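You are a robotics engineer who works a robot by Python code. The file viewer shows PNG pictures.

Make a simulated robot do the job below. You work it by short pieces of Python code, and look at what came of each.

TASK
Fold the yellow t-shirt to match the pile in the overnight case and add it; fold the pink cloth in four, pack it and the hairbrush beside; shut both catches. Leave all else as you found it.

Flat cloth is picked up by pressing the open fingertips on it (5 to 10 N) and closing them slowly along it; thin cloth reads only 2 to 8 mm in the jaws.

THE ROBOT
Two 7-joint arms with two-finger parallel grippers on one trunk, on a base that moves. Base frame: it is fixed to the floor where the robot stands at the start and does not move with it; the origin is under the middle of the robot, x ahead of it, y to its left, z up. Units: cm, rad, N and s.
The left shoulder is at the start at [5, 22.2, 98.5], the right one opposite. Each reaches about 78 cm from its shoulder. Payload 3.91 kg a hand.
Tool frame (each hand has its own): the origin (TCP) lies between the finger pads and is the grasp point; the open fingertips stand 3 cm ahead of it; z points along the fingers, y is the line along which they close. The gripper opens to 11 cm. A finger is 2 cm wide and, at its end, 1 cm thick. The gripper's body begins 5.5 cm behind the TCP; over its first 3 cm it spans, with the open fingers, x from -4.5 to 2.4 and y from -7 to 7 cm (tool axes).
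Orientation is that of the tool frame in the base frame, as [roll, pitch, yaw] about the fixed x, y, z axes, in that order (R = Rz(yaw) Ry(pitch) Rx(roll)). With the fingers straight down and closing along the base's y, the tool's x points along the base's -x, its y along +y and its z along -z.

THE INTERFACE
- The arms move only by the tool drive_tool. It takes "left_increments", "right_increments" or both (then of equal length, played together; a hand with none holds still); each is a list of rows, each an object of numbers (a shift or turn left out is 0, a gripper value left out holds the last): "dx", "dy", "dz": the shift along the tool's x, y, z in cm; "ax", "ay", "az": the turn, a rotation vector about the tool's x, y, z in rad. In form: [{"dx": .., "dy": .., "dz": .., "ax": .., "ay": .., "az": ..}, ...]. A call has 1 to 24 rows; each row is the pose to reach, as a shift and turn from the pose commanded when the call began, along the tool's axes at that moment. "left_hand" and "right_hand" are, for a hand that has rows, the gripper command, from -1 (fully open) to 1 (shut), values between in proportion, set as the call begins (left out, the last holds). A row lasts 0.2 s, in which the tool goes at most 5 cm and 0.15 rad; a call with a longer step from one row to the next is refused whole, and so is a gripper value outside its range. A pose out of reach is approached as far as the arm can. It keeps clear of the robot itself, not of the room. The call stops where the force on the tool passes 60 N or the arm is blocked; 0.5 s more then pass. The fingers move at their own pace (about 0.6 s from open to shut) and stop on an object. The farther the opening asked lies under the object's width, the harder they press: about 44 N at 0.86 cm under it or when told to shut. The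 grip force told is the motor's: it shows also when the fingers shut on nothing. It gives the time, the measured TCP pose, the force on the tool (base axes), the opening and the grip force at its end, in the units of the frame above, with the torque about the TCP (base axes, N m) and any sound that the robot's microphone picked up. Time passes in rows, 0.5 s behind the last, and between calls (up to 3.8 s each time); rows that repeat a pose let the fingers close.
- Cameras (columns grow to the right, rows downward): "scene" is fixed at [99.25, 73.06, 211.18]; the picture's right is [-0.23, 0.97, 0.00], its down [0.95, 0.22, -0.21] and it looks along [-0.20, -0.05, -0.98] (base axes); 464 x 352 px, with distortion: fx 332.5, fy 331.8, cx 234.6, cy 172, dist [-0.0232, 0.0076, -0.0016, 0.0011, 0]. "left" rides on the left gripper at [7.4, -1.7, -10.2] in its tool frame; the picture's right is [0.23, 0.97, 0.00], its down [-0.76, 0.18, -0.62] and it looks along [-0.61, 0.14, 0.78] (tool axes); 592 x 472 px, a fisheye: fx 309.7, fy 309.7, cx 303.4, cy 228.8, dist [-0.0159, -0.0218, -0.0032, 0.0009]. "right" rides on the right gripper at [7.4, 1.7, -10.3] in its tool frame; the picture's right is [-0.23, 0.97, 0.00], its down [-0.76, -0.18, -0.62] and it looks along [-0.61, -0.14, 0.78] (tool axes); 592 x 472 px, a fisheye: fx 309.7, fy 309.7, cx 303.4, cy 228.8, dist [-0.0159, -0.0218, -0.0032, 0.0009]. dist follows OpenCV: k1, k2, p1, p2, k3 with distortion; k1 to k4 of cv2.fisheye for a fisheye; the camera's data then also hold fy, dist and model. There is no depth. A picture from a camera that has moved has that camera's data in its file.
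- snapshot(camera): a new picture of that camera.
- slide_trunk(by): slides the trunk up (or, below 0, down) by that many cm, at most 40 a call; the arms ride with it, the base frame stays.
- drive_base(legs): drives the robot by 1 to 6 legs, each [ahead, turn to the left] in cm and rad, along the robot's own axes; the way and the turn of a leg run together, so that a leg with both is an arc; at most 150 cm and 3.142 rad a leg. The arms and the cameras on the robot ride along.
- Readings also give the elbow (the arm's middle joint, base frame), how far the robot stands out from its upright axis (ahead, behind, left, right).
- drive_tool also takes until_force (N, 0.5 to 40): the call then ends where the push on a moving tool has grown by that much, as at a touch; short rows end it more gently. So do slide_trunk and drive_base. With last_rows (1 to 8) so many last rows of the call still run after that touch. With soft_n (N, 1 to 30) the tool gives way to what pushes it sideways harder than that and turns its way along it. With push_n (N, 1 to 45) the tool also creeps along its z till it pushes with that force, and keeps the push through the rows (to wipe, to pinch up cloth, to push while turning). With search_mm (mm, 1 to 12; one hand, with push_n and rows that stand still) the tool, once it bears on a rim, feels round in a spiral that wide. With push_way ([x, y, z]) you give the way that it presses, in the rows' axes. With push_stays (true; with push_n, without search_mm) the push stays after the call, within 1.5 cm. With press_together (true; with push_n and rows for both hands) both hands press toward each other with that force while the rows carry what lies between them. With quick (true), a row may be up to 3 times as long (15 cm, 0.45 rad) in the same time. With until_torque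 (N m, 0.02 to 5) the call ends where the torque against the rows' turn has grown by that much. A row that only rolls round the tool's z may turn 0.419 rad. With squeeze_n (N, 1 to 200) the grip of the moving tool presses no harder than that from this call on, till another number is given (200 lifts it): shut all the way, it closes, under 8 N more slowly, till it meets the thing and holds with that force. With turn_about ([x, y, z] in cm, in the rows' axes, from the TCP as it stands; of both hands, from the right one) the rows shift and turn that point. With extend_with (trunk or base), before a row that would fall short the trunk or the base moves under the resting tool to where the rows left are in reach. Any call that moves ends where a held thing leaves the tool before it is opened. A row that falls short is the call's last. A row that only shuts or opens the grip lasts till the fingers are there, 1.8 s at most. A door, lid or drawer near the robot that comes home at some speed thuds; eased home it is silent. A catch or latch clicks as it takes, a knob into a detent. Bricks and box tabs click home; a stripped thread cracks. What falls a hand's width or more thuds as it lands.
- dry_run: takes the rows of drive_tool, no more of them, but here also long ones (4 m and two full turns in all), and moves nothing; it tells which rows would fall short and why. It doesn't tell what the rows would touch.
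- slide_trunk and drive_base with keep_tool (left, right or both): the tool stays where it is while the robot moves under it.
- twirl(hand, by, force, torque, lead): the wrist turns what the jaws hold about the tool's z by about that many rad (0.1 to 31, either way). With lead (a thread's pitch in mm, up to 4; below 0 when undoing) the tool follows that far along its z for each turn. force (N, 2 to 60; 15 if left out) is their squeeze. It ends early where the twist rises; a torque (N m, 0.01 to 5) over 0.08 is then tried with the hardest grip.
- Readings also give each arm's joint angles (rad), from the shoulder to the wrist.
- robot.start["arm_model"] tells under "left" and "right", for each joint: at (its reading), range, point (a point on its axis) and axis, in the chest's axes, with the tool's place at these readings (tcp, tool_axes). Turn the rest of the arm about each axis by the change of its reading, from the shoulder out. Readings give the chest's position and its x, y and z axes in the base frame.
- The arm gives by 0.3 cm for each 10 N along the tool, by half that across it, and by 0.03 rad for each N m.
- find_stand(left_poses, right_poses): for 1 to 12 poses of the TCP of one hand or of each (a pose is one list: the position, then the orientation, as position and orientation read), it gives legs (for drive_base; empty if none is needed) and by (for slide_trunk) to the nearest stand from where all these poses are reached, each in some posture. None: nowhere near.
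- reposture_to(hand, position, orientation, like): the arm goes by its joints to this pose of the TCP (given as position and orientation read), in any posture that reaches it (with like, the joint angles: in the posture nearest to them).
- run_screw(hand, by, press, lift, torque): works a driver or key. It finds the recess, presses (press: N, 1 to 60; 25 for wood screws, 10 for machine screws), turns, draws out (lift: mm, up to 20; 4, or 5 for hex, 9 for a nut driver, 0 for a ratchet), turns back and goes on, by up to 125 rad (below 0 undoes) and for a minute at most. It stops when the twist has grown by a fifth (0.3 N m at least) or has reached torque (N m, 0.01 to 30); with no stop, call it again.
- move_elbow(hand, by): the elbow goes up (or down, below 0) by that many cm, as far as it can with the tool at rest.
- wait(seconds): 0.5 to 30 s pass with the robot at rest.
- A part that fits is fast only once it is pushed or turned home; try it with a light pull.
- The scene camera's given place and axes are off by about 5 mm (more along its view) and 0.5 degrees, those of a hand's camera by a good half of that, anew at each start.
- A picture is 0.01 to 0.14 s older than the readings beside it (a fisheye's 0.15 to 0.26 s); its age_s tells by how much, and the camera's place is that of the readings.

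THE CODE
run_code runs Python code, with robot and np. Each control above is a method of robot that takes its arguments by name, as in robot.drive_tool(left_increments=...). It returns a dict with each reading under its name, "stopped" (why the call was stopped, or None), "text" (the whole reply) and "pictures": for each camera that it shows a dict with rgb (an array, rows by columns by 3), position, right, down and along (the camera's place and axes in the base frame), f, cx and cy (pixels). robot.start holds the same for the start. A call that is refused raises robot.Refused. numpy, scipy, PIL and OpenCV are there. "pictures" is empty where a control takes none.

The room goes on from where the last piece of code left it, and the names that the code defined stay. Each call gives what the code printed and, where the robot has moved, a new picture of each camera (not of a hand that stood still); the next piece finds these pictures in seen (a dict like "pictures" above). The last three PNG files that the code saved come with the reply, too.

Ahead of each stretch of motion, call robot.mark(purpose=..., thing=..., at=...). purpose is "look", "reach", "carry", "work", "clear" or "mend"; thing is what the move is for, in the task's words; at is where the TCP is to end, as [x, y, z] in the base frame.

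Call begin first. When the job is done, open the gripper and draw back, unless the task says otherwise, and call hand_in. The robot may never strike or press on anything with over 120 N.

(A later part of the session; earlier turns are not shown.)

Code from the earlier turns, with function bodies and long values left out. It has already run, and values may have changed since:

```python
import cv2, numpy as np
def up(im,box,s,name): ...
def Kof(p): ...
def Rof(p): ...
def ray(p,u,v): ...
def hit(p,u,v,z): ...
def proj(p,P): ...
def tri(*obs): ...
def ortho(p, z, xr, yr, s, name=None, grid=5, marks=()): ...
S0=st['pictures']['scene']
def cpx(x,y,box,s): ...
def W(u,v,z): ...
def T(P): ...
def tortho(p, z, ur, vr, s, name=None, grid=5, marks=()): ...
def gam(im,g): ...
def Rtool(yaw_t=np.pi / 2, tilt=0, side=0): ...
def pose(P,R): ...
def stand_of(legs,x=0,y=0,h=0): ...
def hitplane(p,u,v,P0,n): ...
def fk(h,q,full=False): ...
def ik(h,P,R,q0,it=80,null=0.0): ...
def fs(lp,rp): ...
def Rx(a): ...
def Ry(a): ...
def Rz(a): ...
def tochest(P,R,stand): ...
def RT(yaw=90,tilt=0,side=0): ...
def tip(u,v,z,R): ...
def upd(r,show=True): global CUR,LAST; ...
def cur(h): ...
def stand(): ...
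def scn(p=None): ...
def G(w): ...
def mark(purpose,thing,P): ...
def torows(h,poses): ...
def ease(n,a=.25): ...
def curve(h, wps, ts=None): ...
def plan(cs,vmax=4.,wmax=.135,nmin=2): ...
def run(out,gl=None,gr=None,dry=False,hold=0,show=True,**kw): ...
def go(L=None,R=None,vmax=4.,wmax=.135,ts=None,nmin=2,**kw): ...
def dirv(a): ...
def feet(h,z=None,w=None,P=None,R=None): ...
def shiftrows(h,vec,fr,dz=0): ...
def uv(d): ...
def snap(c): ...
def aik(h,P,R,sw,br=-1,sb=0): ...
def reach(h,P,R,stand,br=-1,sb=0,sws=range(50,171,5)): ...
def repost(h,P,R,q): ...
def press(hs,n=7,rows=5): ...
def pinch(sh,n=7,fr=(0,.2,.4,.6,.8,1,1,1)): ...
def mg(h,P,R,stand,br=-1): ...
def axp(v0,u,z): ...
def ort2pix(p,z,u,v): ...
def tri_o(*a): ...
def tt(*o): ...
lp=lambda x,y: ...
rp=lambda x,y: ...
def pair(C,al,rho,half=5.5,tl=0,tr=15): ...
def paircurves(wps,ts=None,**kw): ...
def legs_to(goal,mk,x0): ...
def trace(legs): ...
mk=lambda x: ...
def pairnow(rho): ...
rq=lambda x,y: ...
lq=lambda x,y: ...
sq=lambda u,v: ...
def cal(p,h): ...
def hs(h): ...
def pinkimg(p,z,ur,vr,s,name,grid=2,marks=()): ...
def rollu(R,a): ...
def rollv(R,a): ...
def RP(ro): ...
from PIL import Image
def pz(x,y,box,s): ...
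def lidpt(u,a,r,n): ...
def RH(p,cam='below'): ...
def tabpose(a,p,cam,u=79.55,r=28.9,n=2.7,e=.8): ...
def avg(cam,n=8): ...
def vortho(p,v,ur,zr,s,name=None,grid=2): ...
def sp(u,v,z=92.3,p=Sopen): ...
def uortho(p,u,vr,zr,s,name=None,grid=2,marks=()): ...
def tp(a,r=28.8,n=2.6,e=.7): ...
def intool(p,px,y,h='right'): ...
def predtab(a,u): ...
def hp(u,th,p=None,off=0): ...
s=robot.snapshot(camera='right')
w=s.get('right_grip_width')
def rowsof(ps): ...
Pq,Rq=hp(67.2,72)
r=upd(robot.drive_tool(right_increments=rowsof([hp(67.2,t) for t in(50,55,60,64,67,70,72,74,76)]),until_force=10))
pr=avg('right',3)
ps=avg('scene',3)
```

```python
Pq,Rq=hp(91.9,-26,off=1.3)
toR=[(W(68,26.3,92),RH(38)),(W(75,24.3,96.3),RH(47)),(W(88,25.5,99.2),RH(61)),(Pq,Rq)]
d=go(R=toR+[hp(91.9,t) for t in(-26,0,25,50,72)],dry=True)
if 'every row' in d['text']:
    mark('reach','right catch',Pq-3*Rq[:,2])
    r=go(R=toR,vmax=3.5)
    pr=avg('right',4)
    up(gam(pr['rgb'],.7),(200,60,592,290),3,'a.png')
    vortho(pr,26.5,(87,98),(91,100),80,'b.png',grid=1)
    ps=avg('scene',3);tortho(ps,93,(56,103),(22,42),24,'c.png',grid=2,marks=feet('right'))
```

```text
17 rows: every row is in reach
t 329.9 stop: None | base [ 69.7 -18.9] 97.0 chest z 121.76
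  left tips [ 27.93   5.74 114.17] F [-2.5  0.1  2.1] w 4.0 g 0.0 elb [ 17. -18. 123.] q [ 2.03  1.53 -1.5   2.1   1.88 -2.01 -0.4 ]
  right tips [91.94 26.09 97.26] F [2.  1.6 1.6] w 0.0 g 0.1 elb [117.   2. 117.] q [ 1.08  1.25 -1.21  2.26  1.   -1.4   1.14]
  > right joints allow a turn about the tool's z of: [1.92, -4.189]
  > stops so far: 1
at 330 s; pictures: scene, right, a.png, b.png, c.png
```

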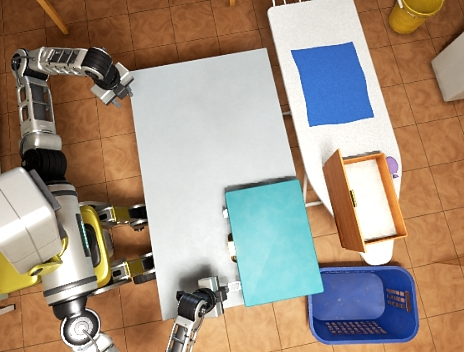

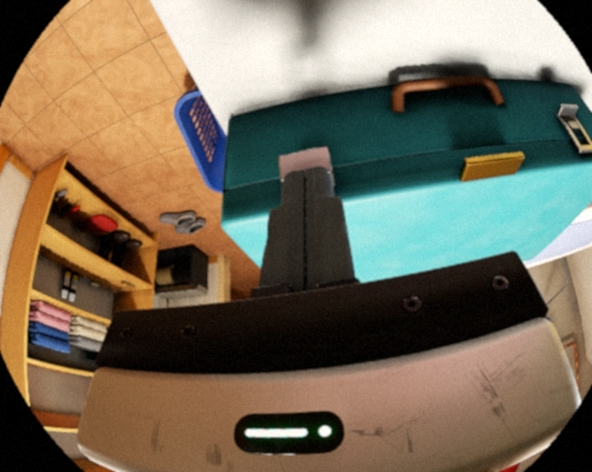

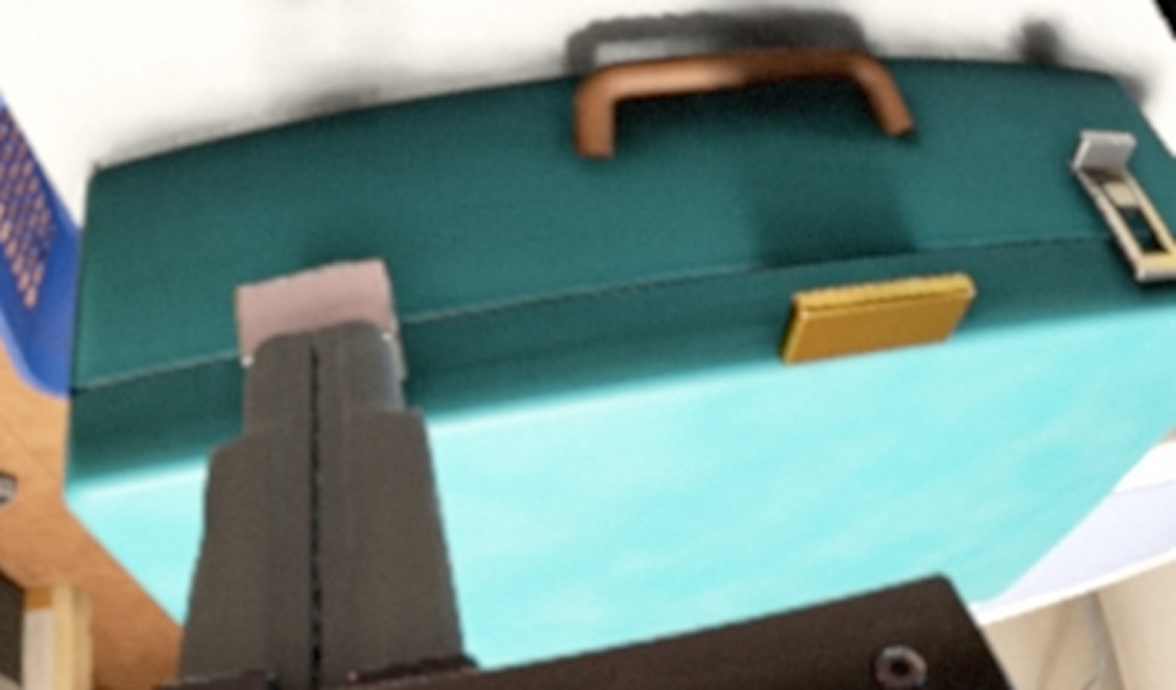

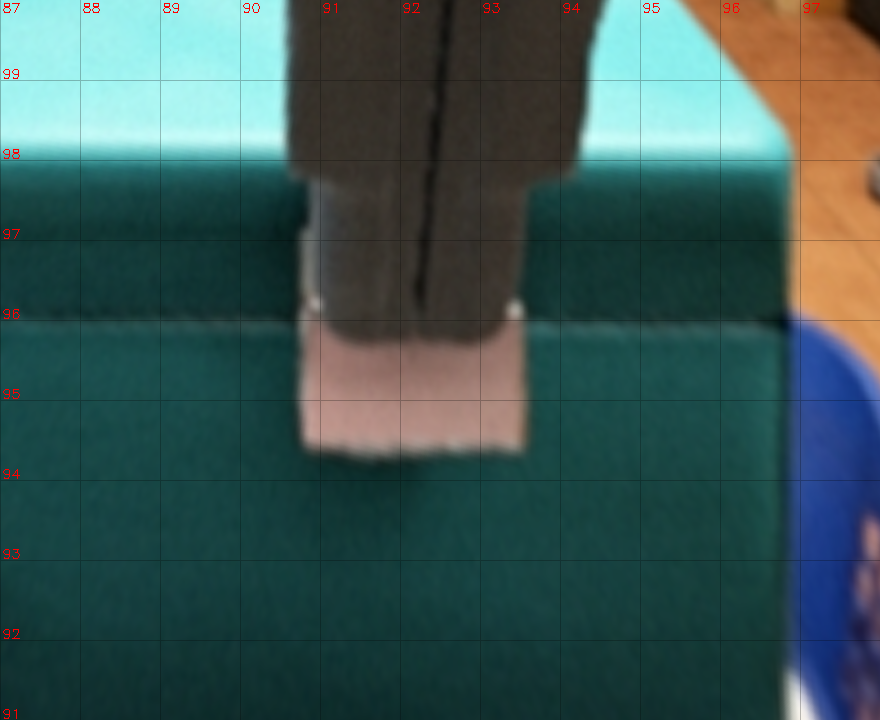

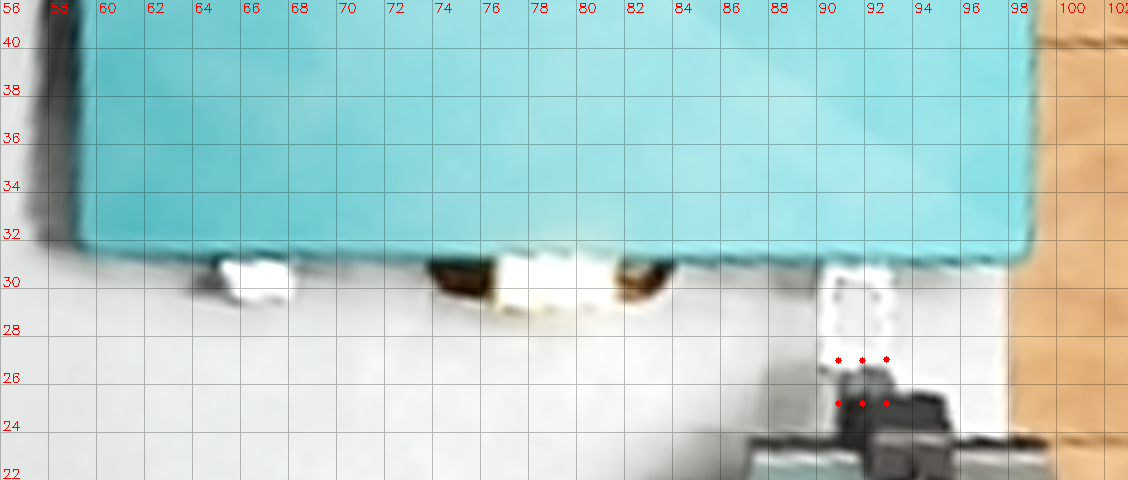

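```python
Pq,Rq=hp(92.1,72);mark('work','right catch',Pq-3*Rq[:,2])
r=upd(robot.drive_tool(right_increments=rowsof([hp(92.05,-26,off=.6)]+[hp(92.1,t) for t in(-26,-16,-6,4,14,24,34,43,51,58,63,67,70,72,73.5,75)]),until_force=10))
pr=avg('right',3)
up(gam(pr['rgb'],.6),(200,70,420,290),4.5,'a.png')
ps=avg('scene',3);tortho(ps,93,(56,103),(22,42),24,'b.png',grid=2,marks=feet('right'))
```

```text
t 335.3 stop: stopped in row 17 (right hand): the force on the tool changed by as much as was asked; the commanded pose now lies on the row's line, as far along as the tool got | base [ 69.6 -18.9] 97.0 chest z 121.88
  left tips [ 27.92   5.72 114.17] F [-2.5 -0.1  2.4] w 4.0 g 0.1 elb [ 17. -18. 123.] q [ 2.02  1.53 -1.5   2.1   1.88 -2.01 -0.4 ]
  right tips [92.05 29.26 89.77] F [ 0.3 -1.6  4.5] w 0.0 g 0.1 elb [117.   0. 113.] q [ 0.71  1.21 -1.42  2.22 -0.12 -1.11  1.65]
  > right joints allow a turn about the tool's z of: [2.967, -5.061]
  > heard: click
  > stops so far: 1
  > stopped in row 17 (right hand): the force on the tool changed by as much as was asked; the commanded pose now lies on the row's line, as far along as the tool got
at 335 s; pictures: scene, right, a.png, b.png
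```

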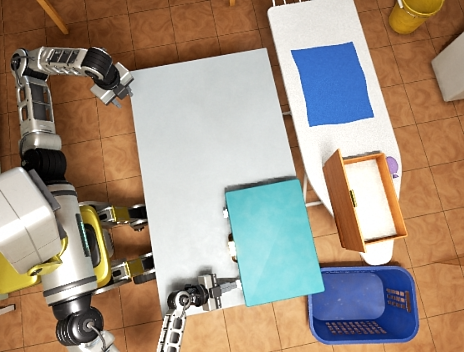

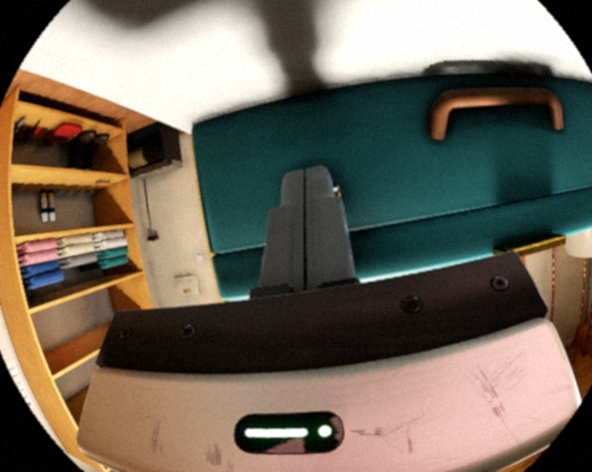

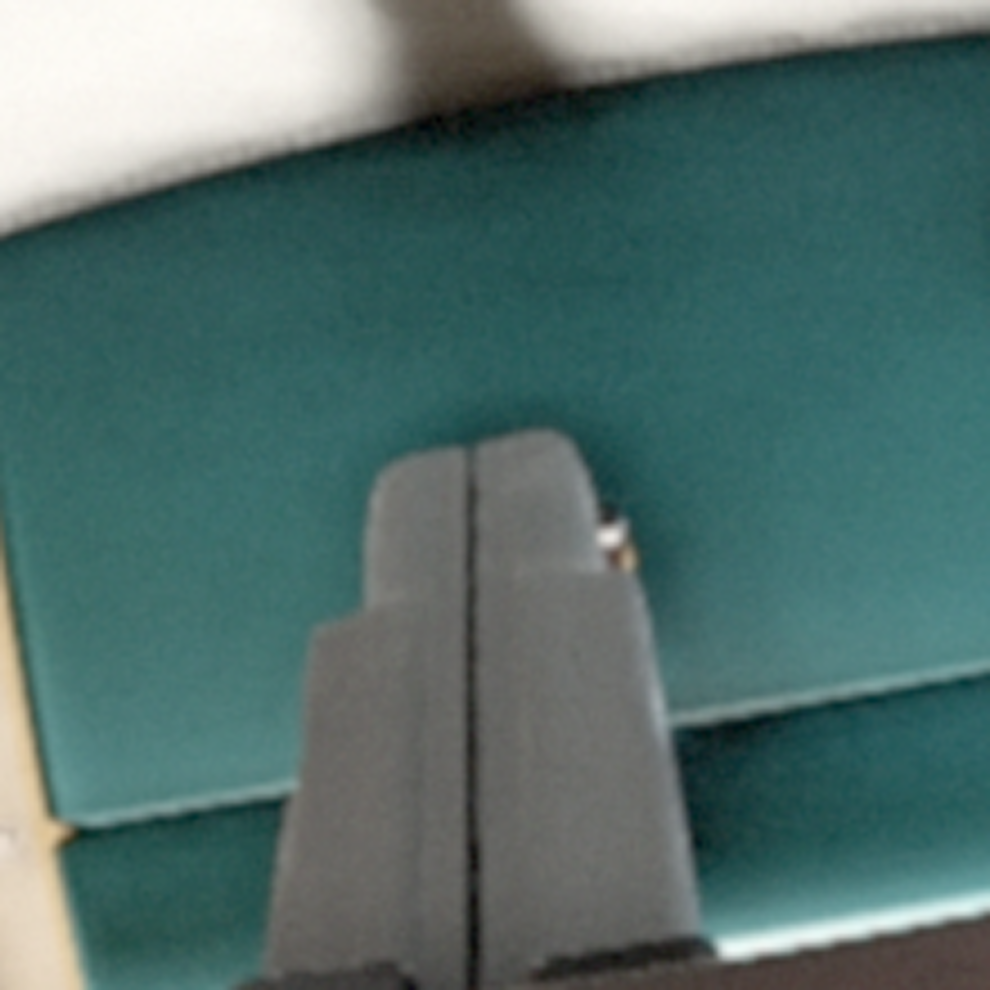

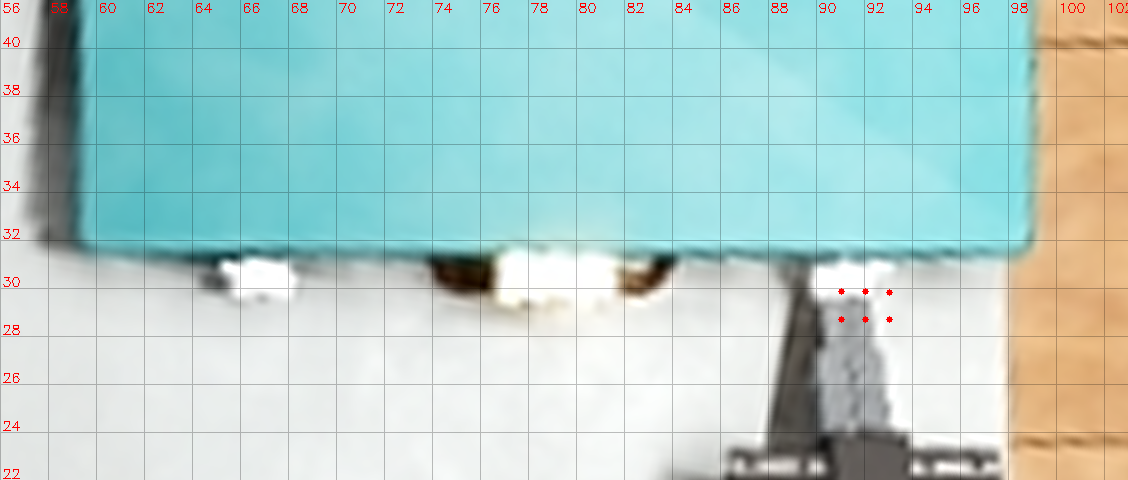

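```python
back=[(W(91,26,92.3),RH(42)),(W(85,21,96.5),RH(58)),(W(77,17,99),RH(72))]
d=go(R=back,dry=True)
if 'every row' in d['text']:
    mark('clear','overnight case',back[-1][0]-3*back[-1][1][:,2])
    r=go(R=back,vmax=3.5,gr=7,squeeze_n=200)
    pr=avg('right',4)
    vortho(pr,30.9,(56,103),(83,100),26,'a.png')
    Send=avg('scene',4)
    both=np.hstack([S0['rgb'],Send['rgb']]);Image.fromarray(cv2.resize(both,None,fx=1.7,fy=1.7,interpolation=cv2.INTER_CUBIC)).save('b.png')
    tortho(Send,95.3,(56,103),(22,62),22,'c.png',grid=2)
```

```text
8 rows: every row is in reach
t 337.7 stop: None | base [ 69.7 -18.9] 97.0 chest z 121.93
  left tips [ 27.93   5.75 114.17] F [-2.6 -0.4  2.3] w 4.0 g 0.1 elb [ 17. -18. 123.] q [ 2.02  1.53 -1.5   2.1   1.88 -2.01 -0.4 ]
  right tips [77.01 17.05 99.  ] F [0.4 0.1 3.7] w 6.95 g 0.1 elb [105.  14. 114.] q [ 1.19  0.67 -1.28  2.38  1.08 -1.86  1.68]
  > right joints allow a turn about the tool's z of: [1.396, -4.887]
  > stops so far: 1
at 338 s; pictures: scene, right, a.png, b.png, c.png
```

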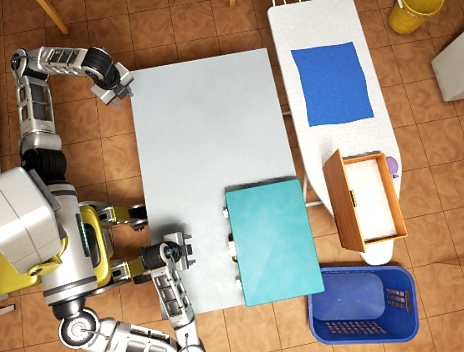

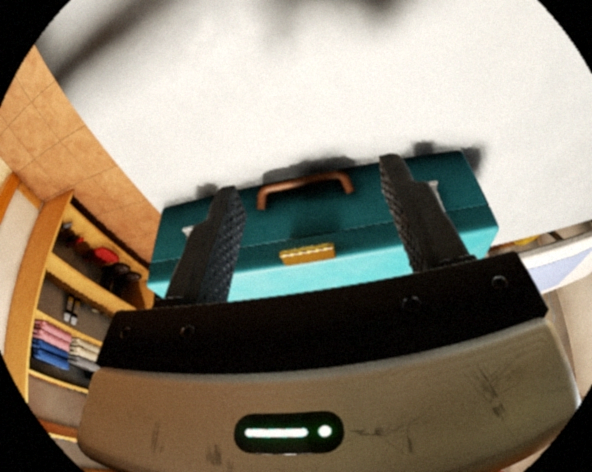

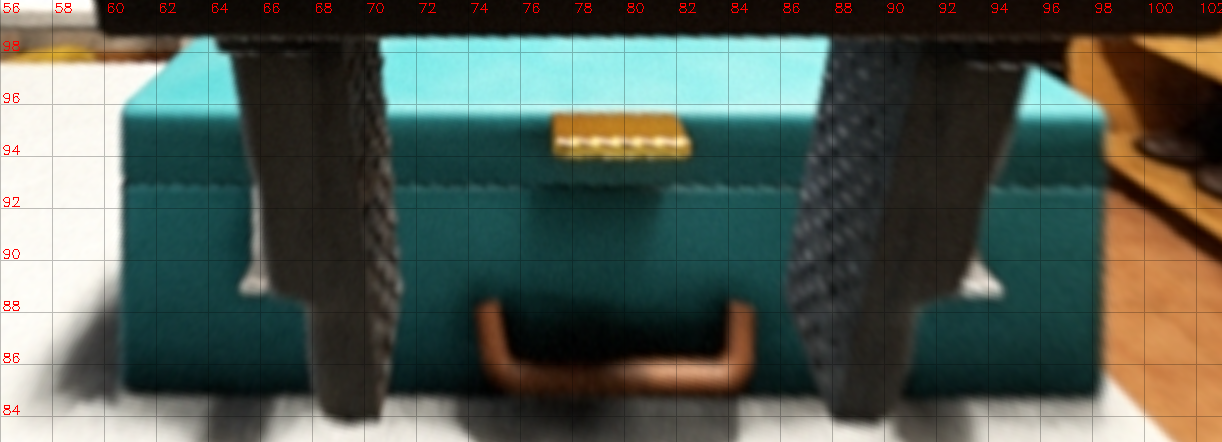

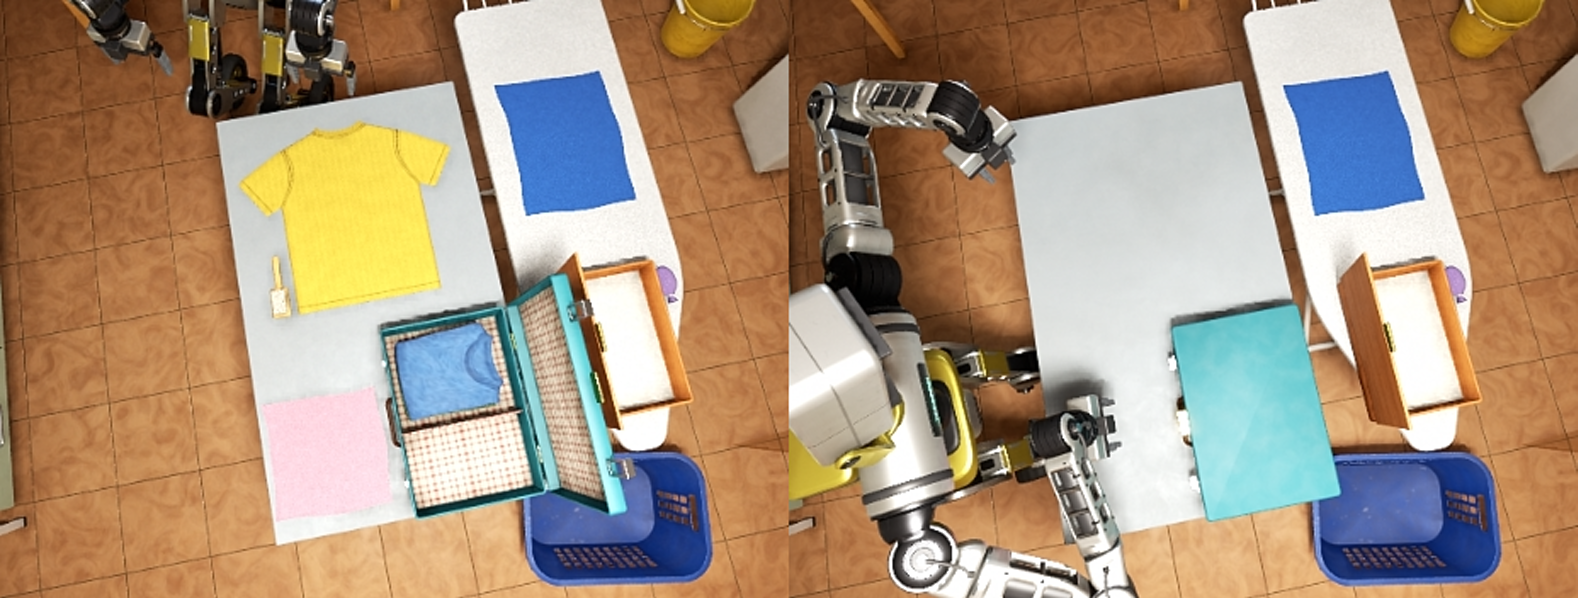

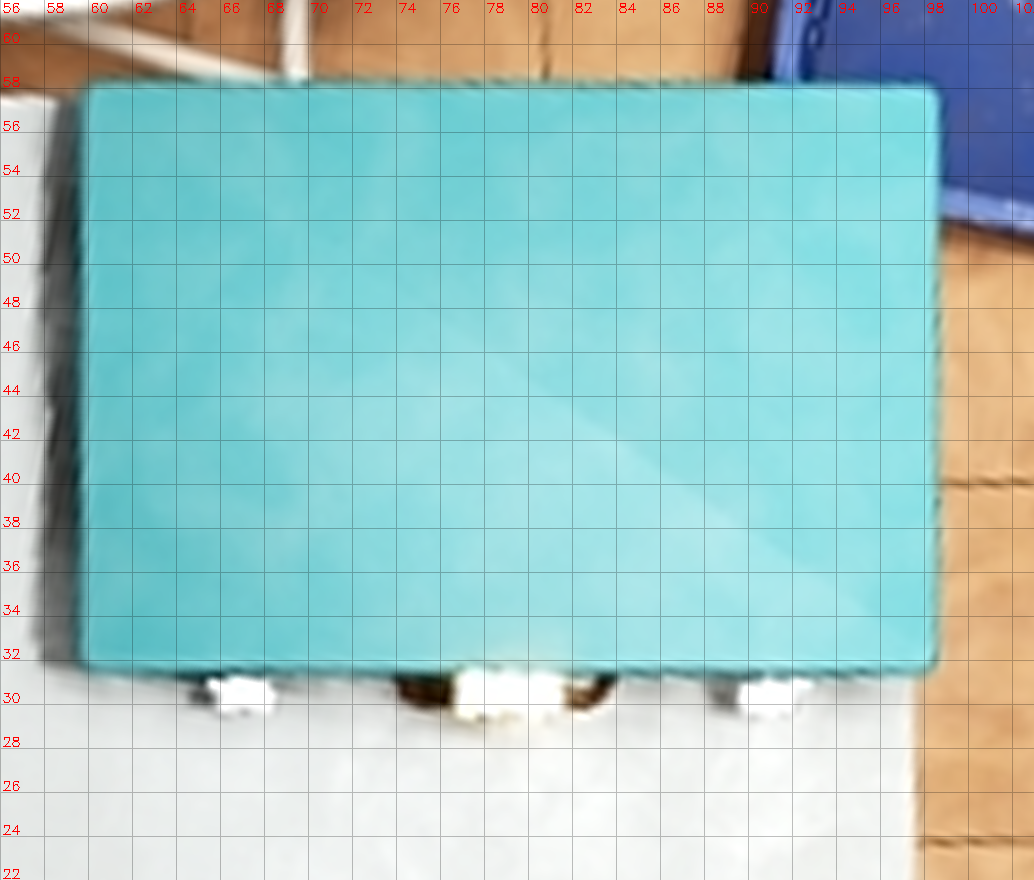

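Request:
hand_in()

```text
Handed in.
```

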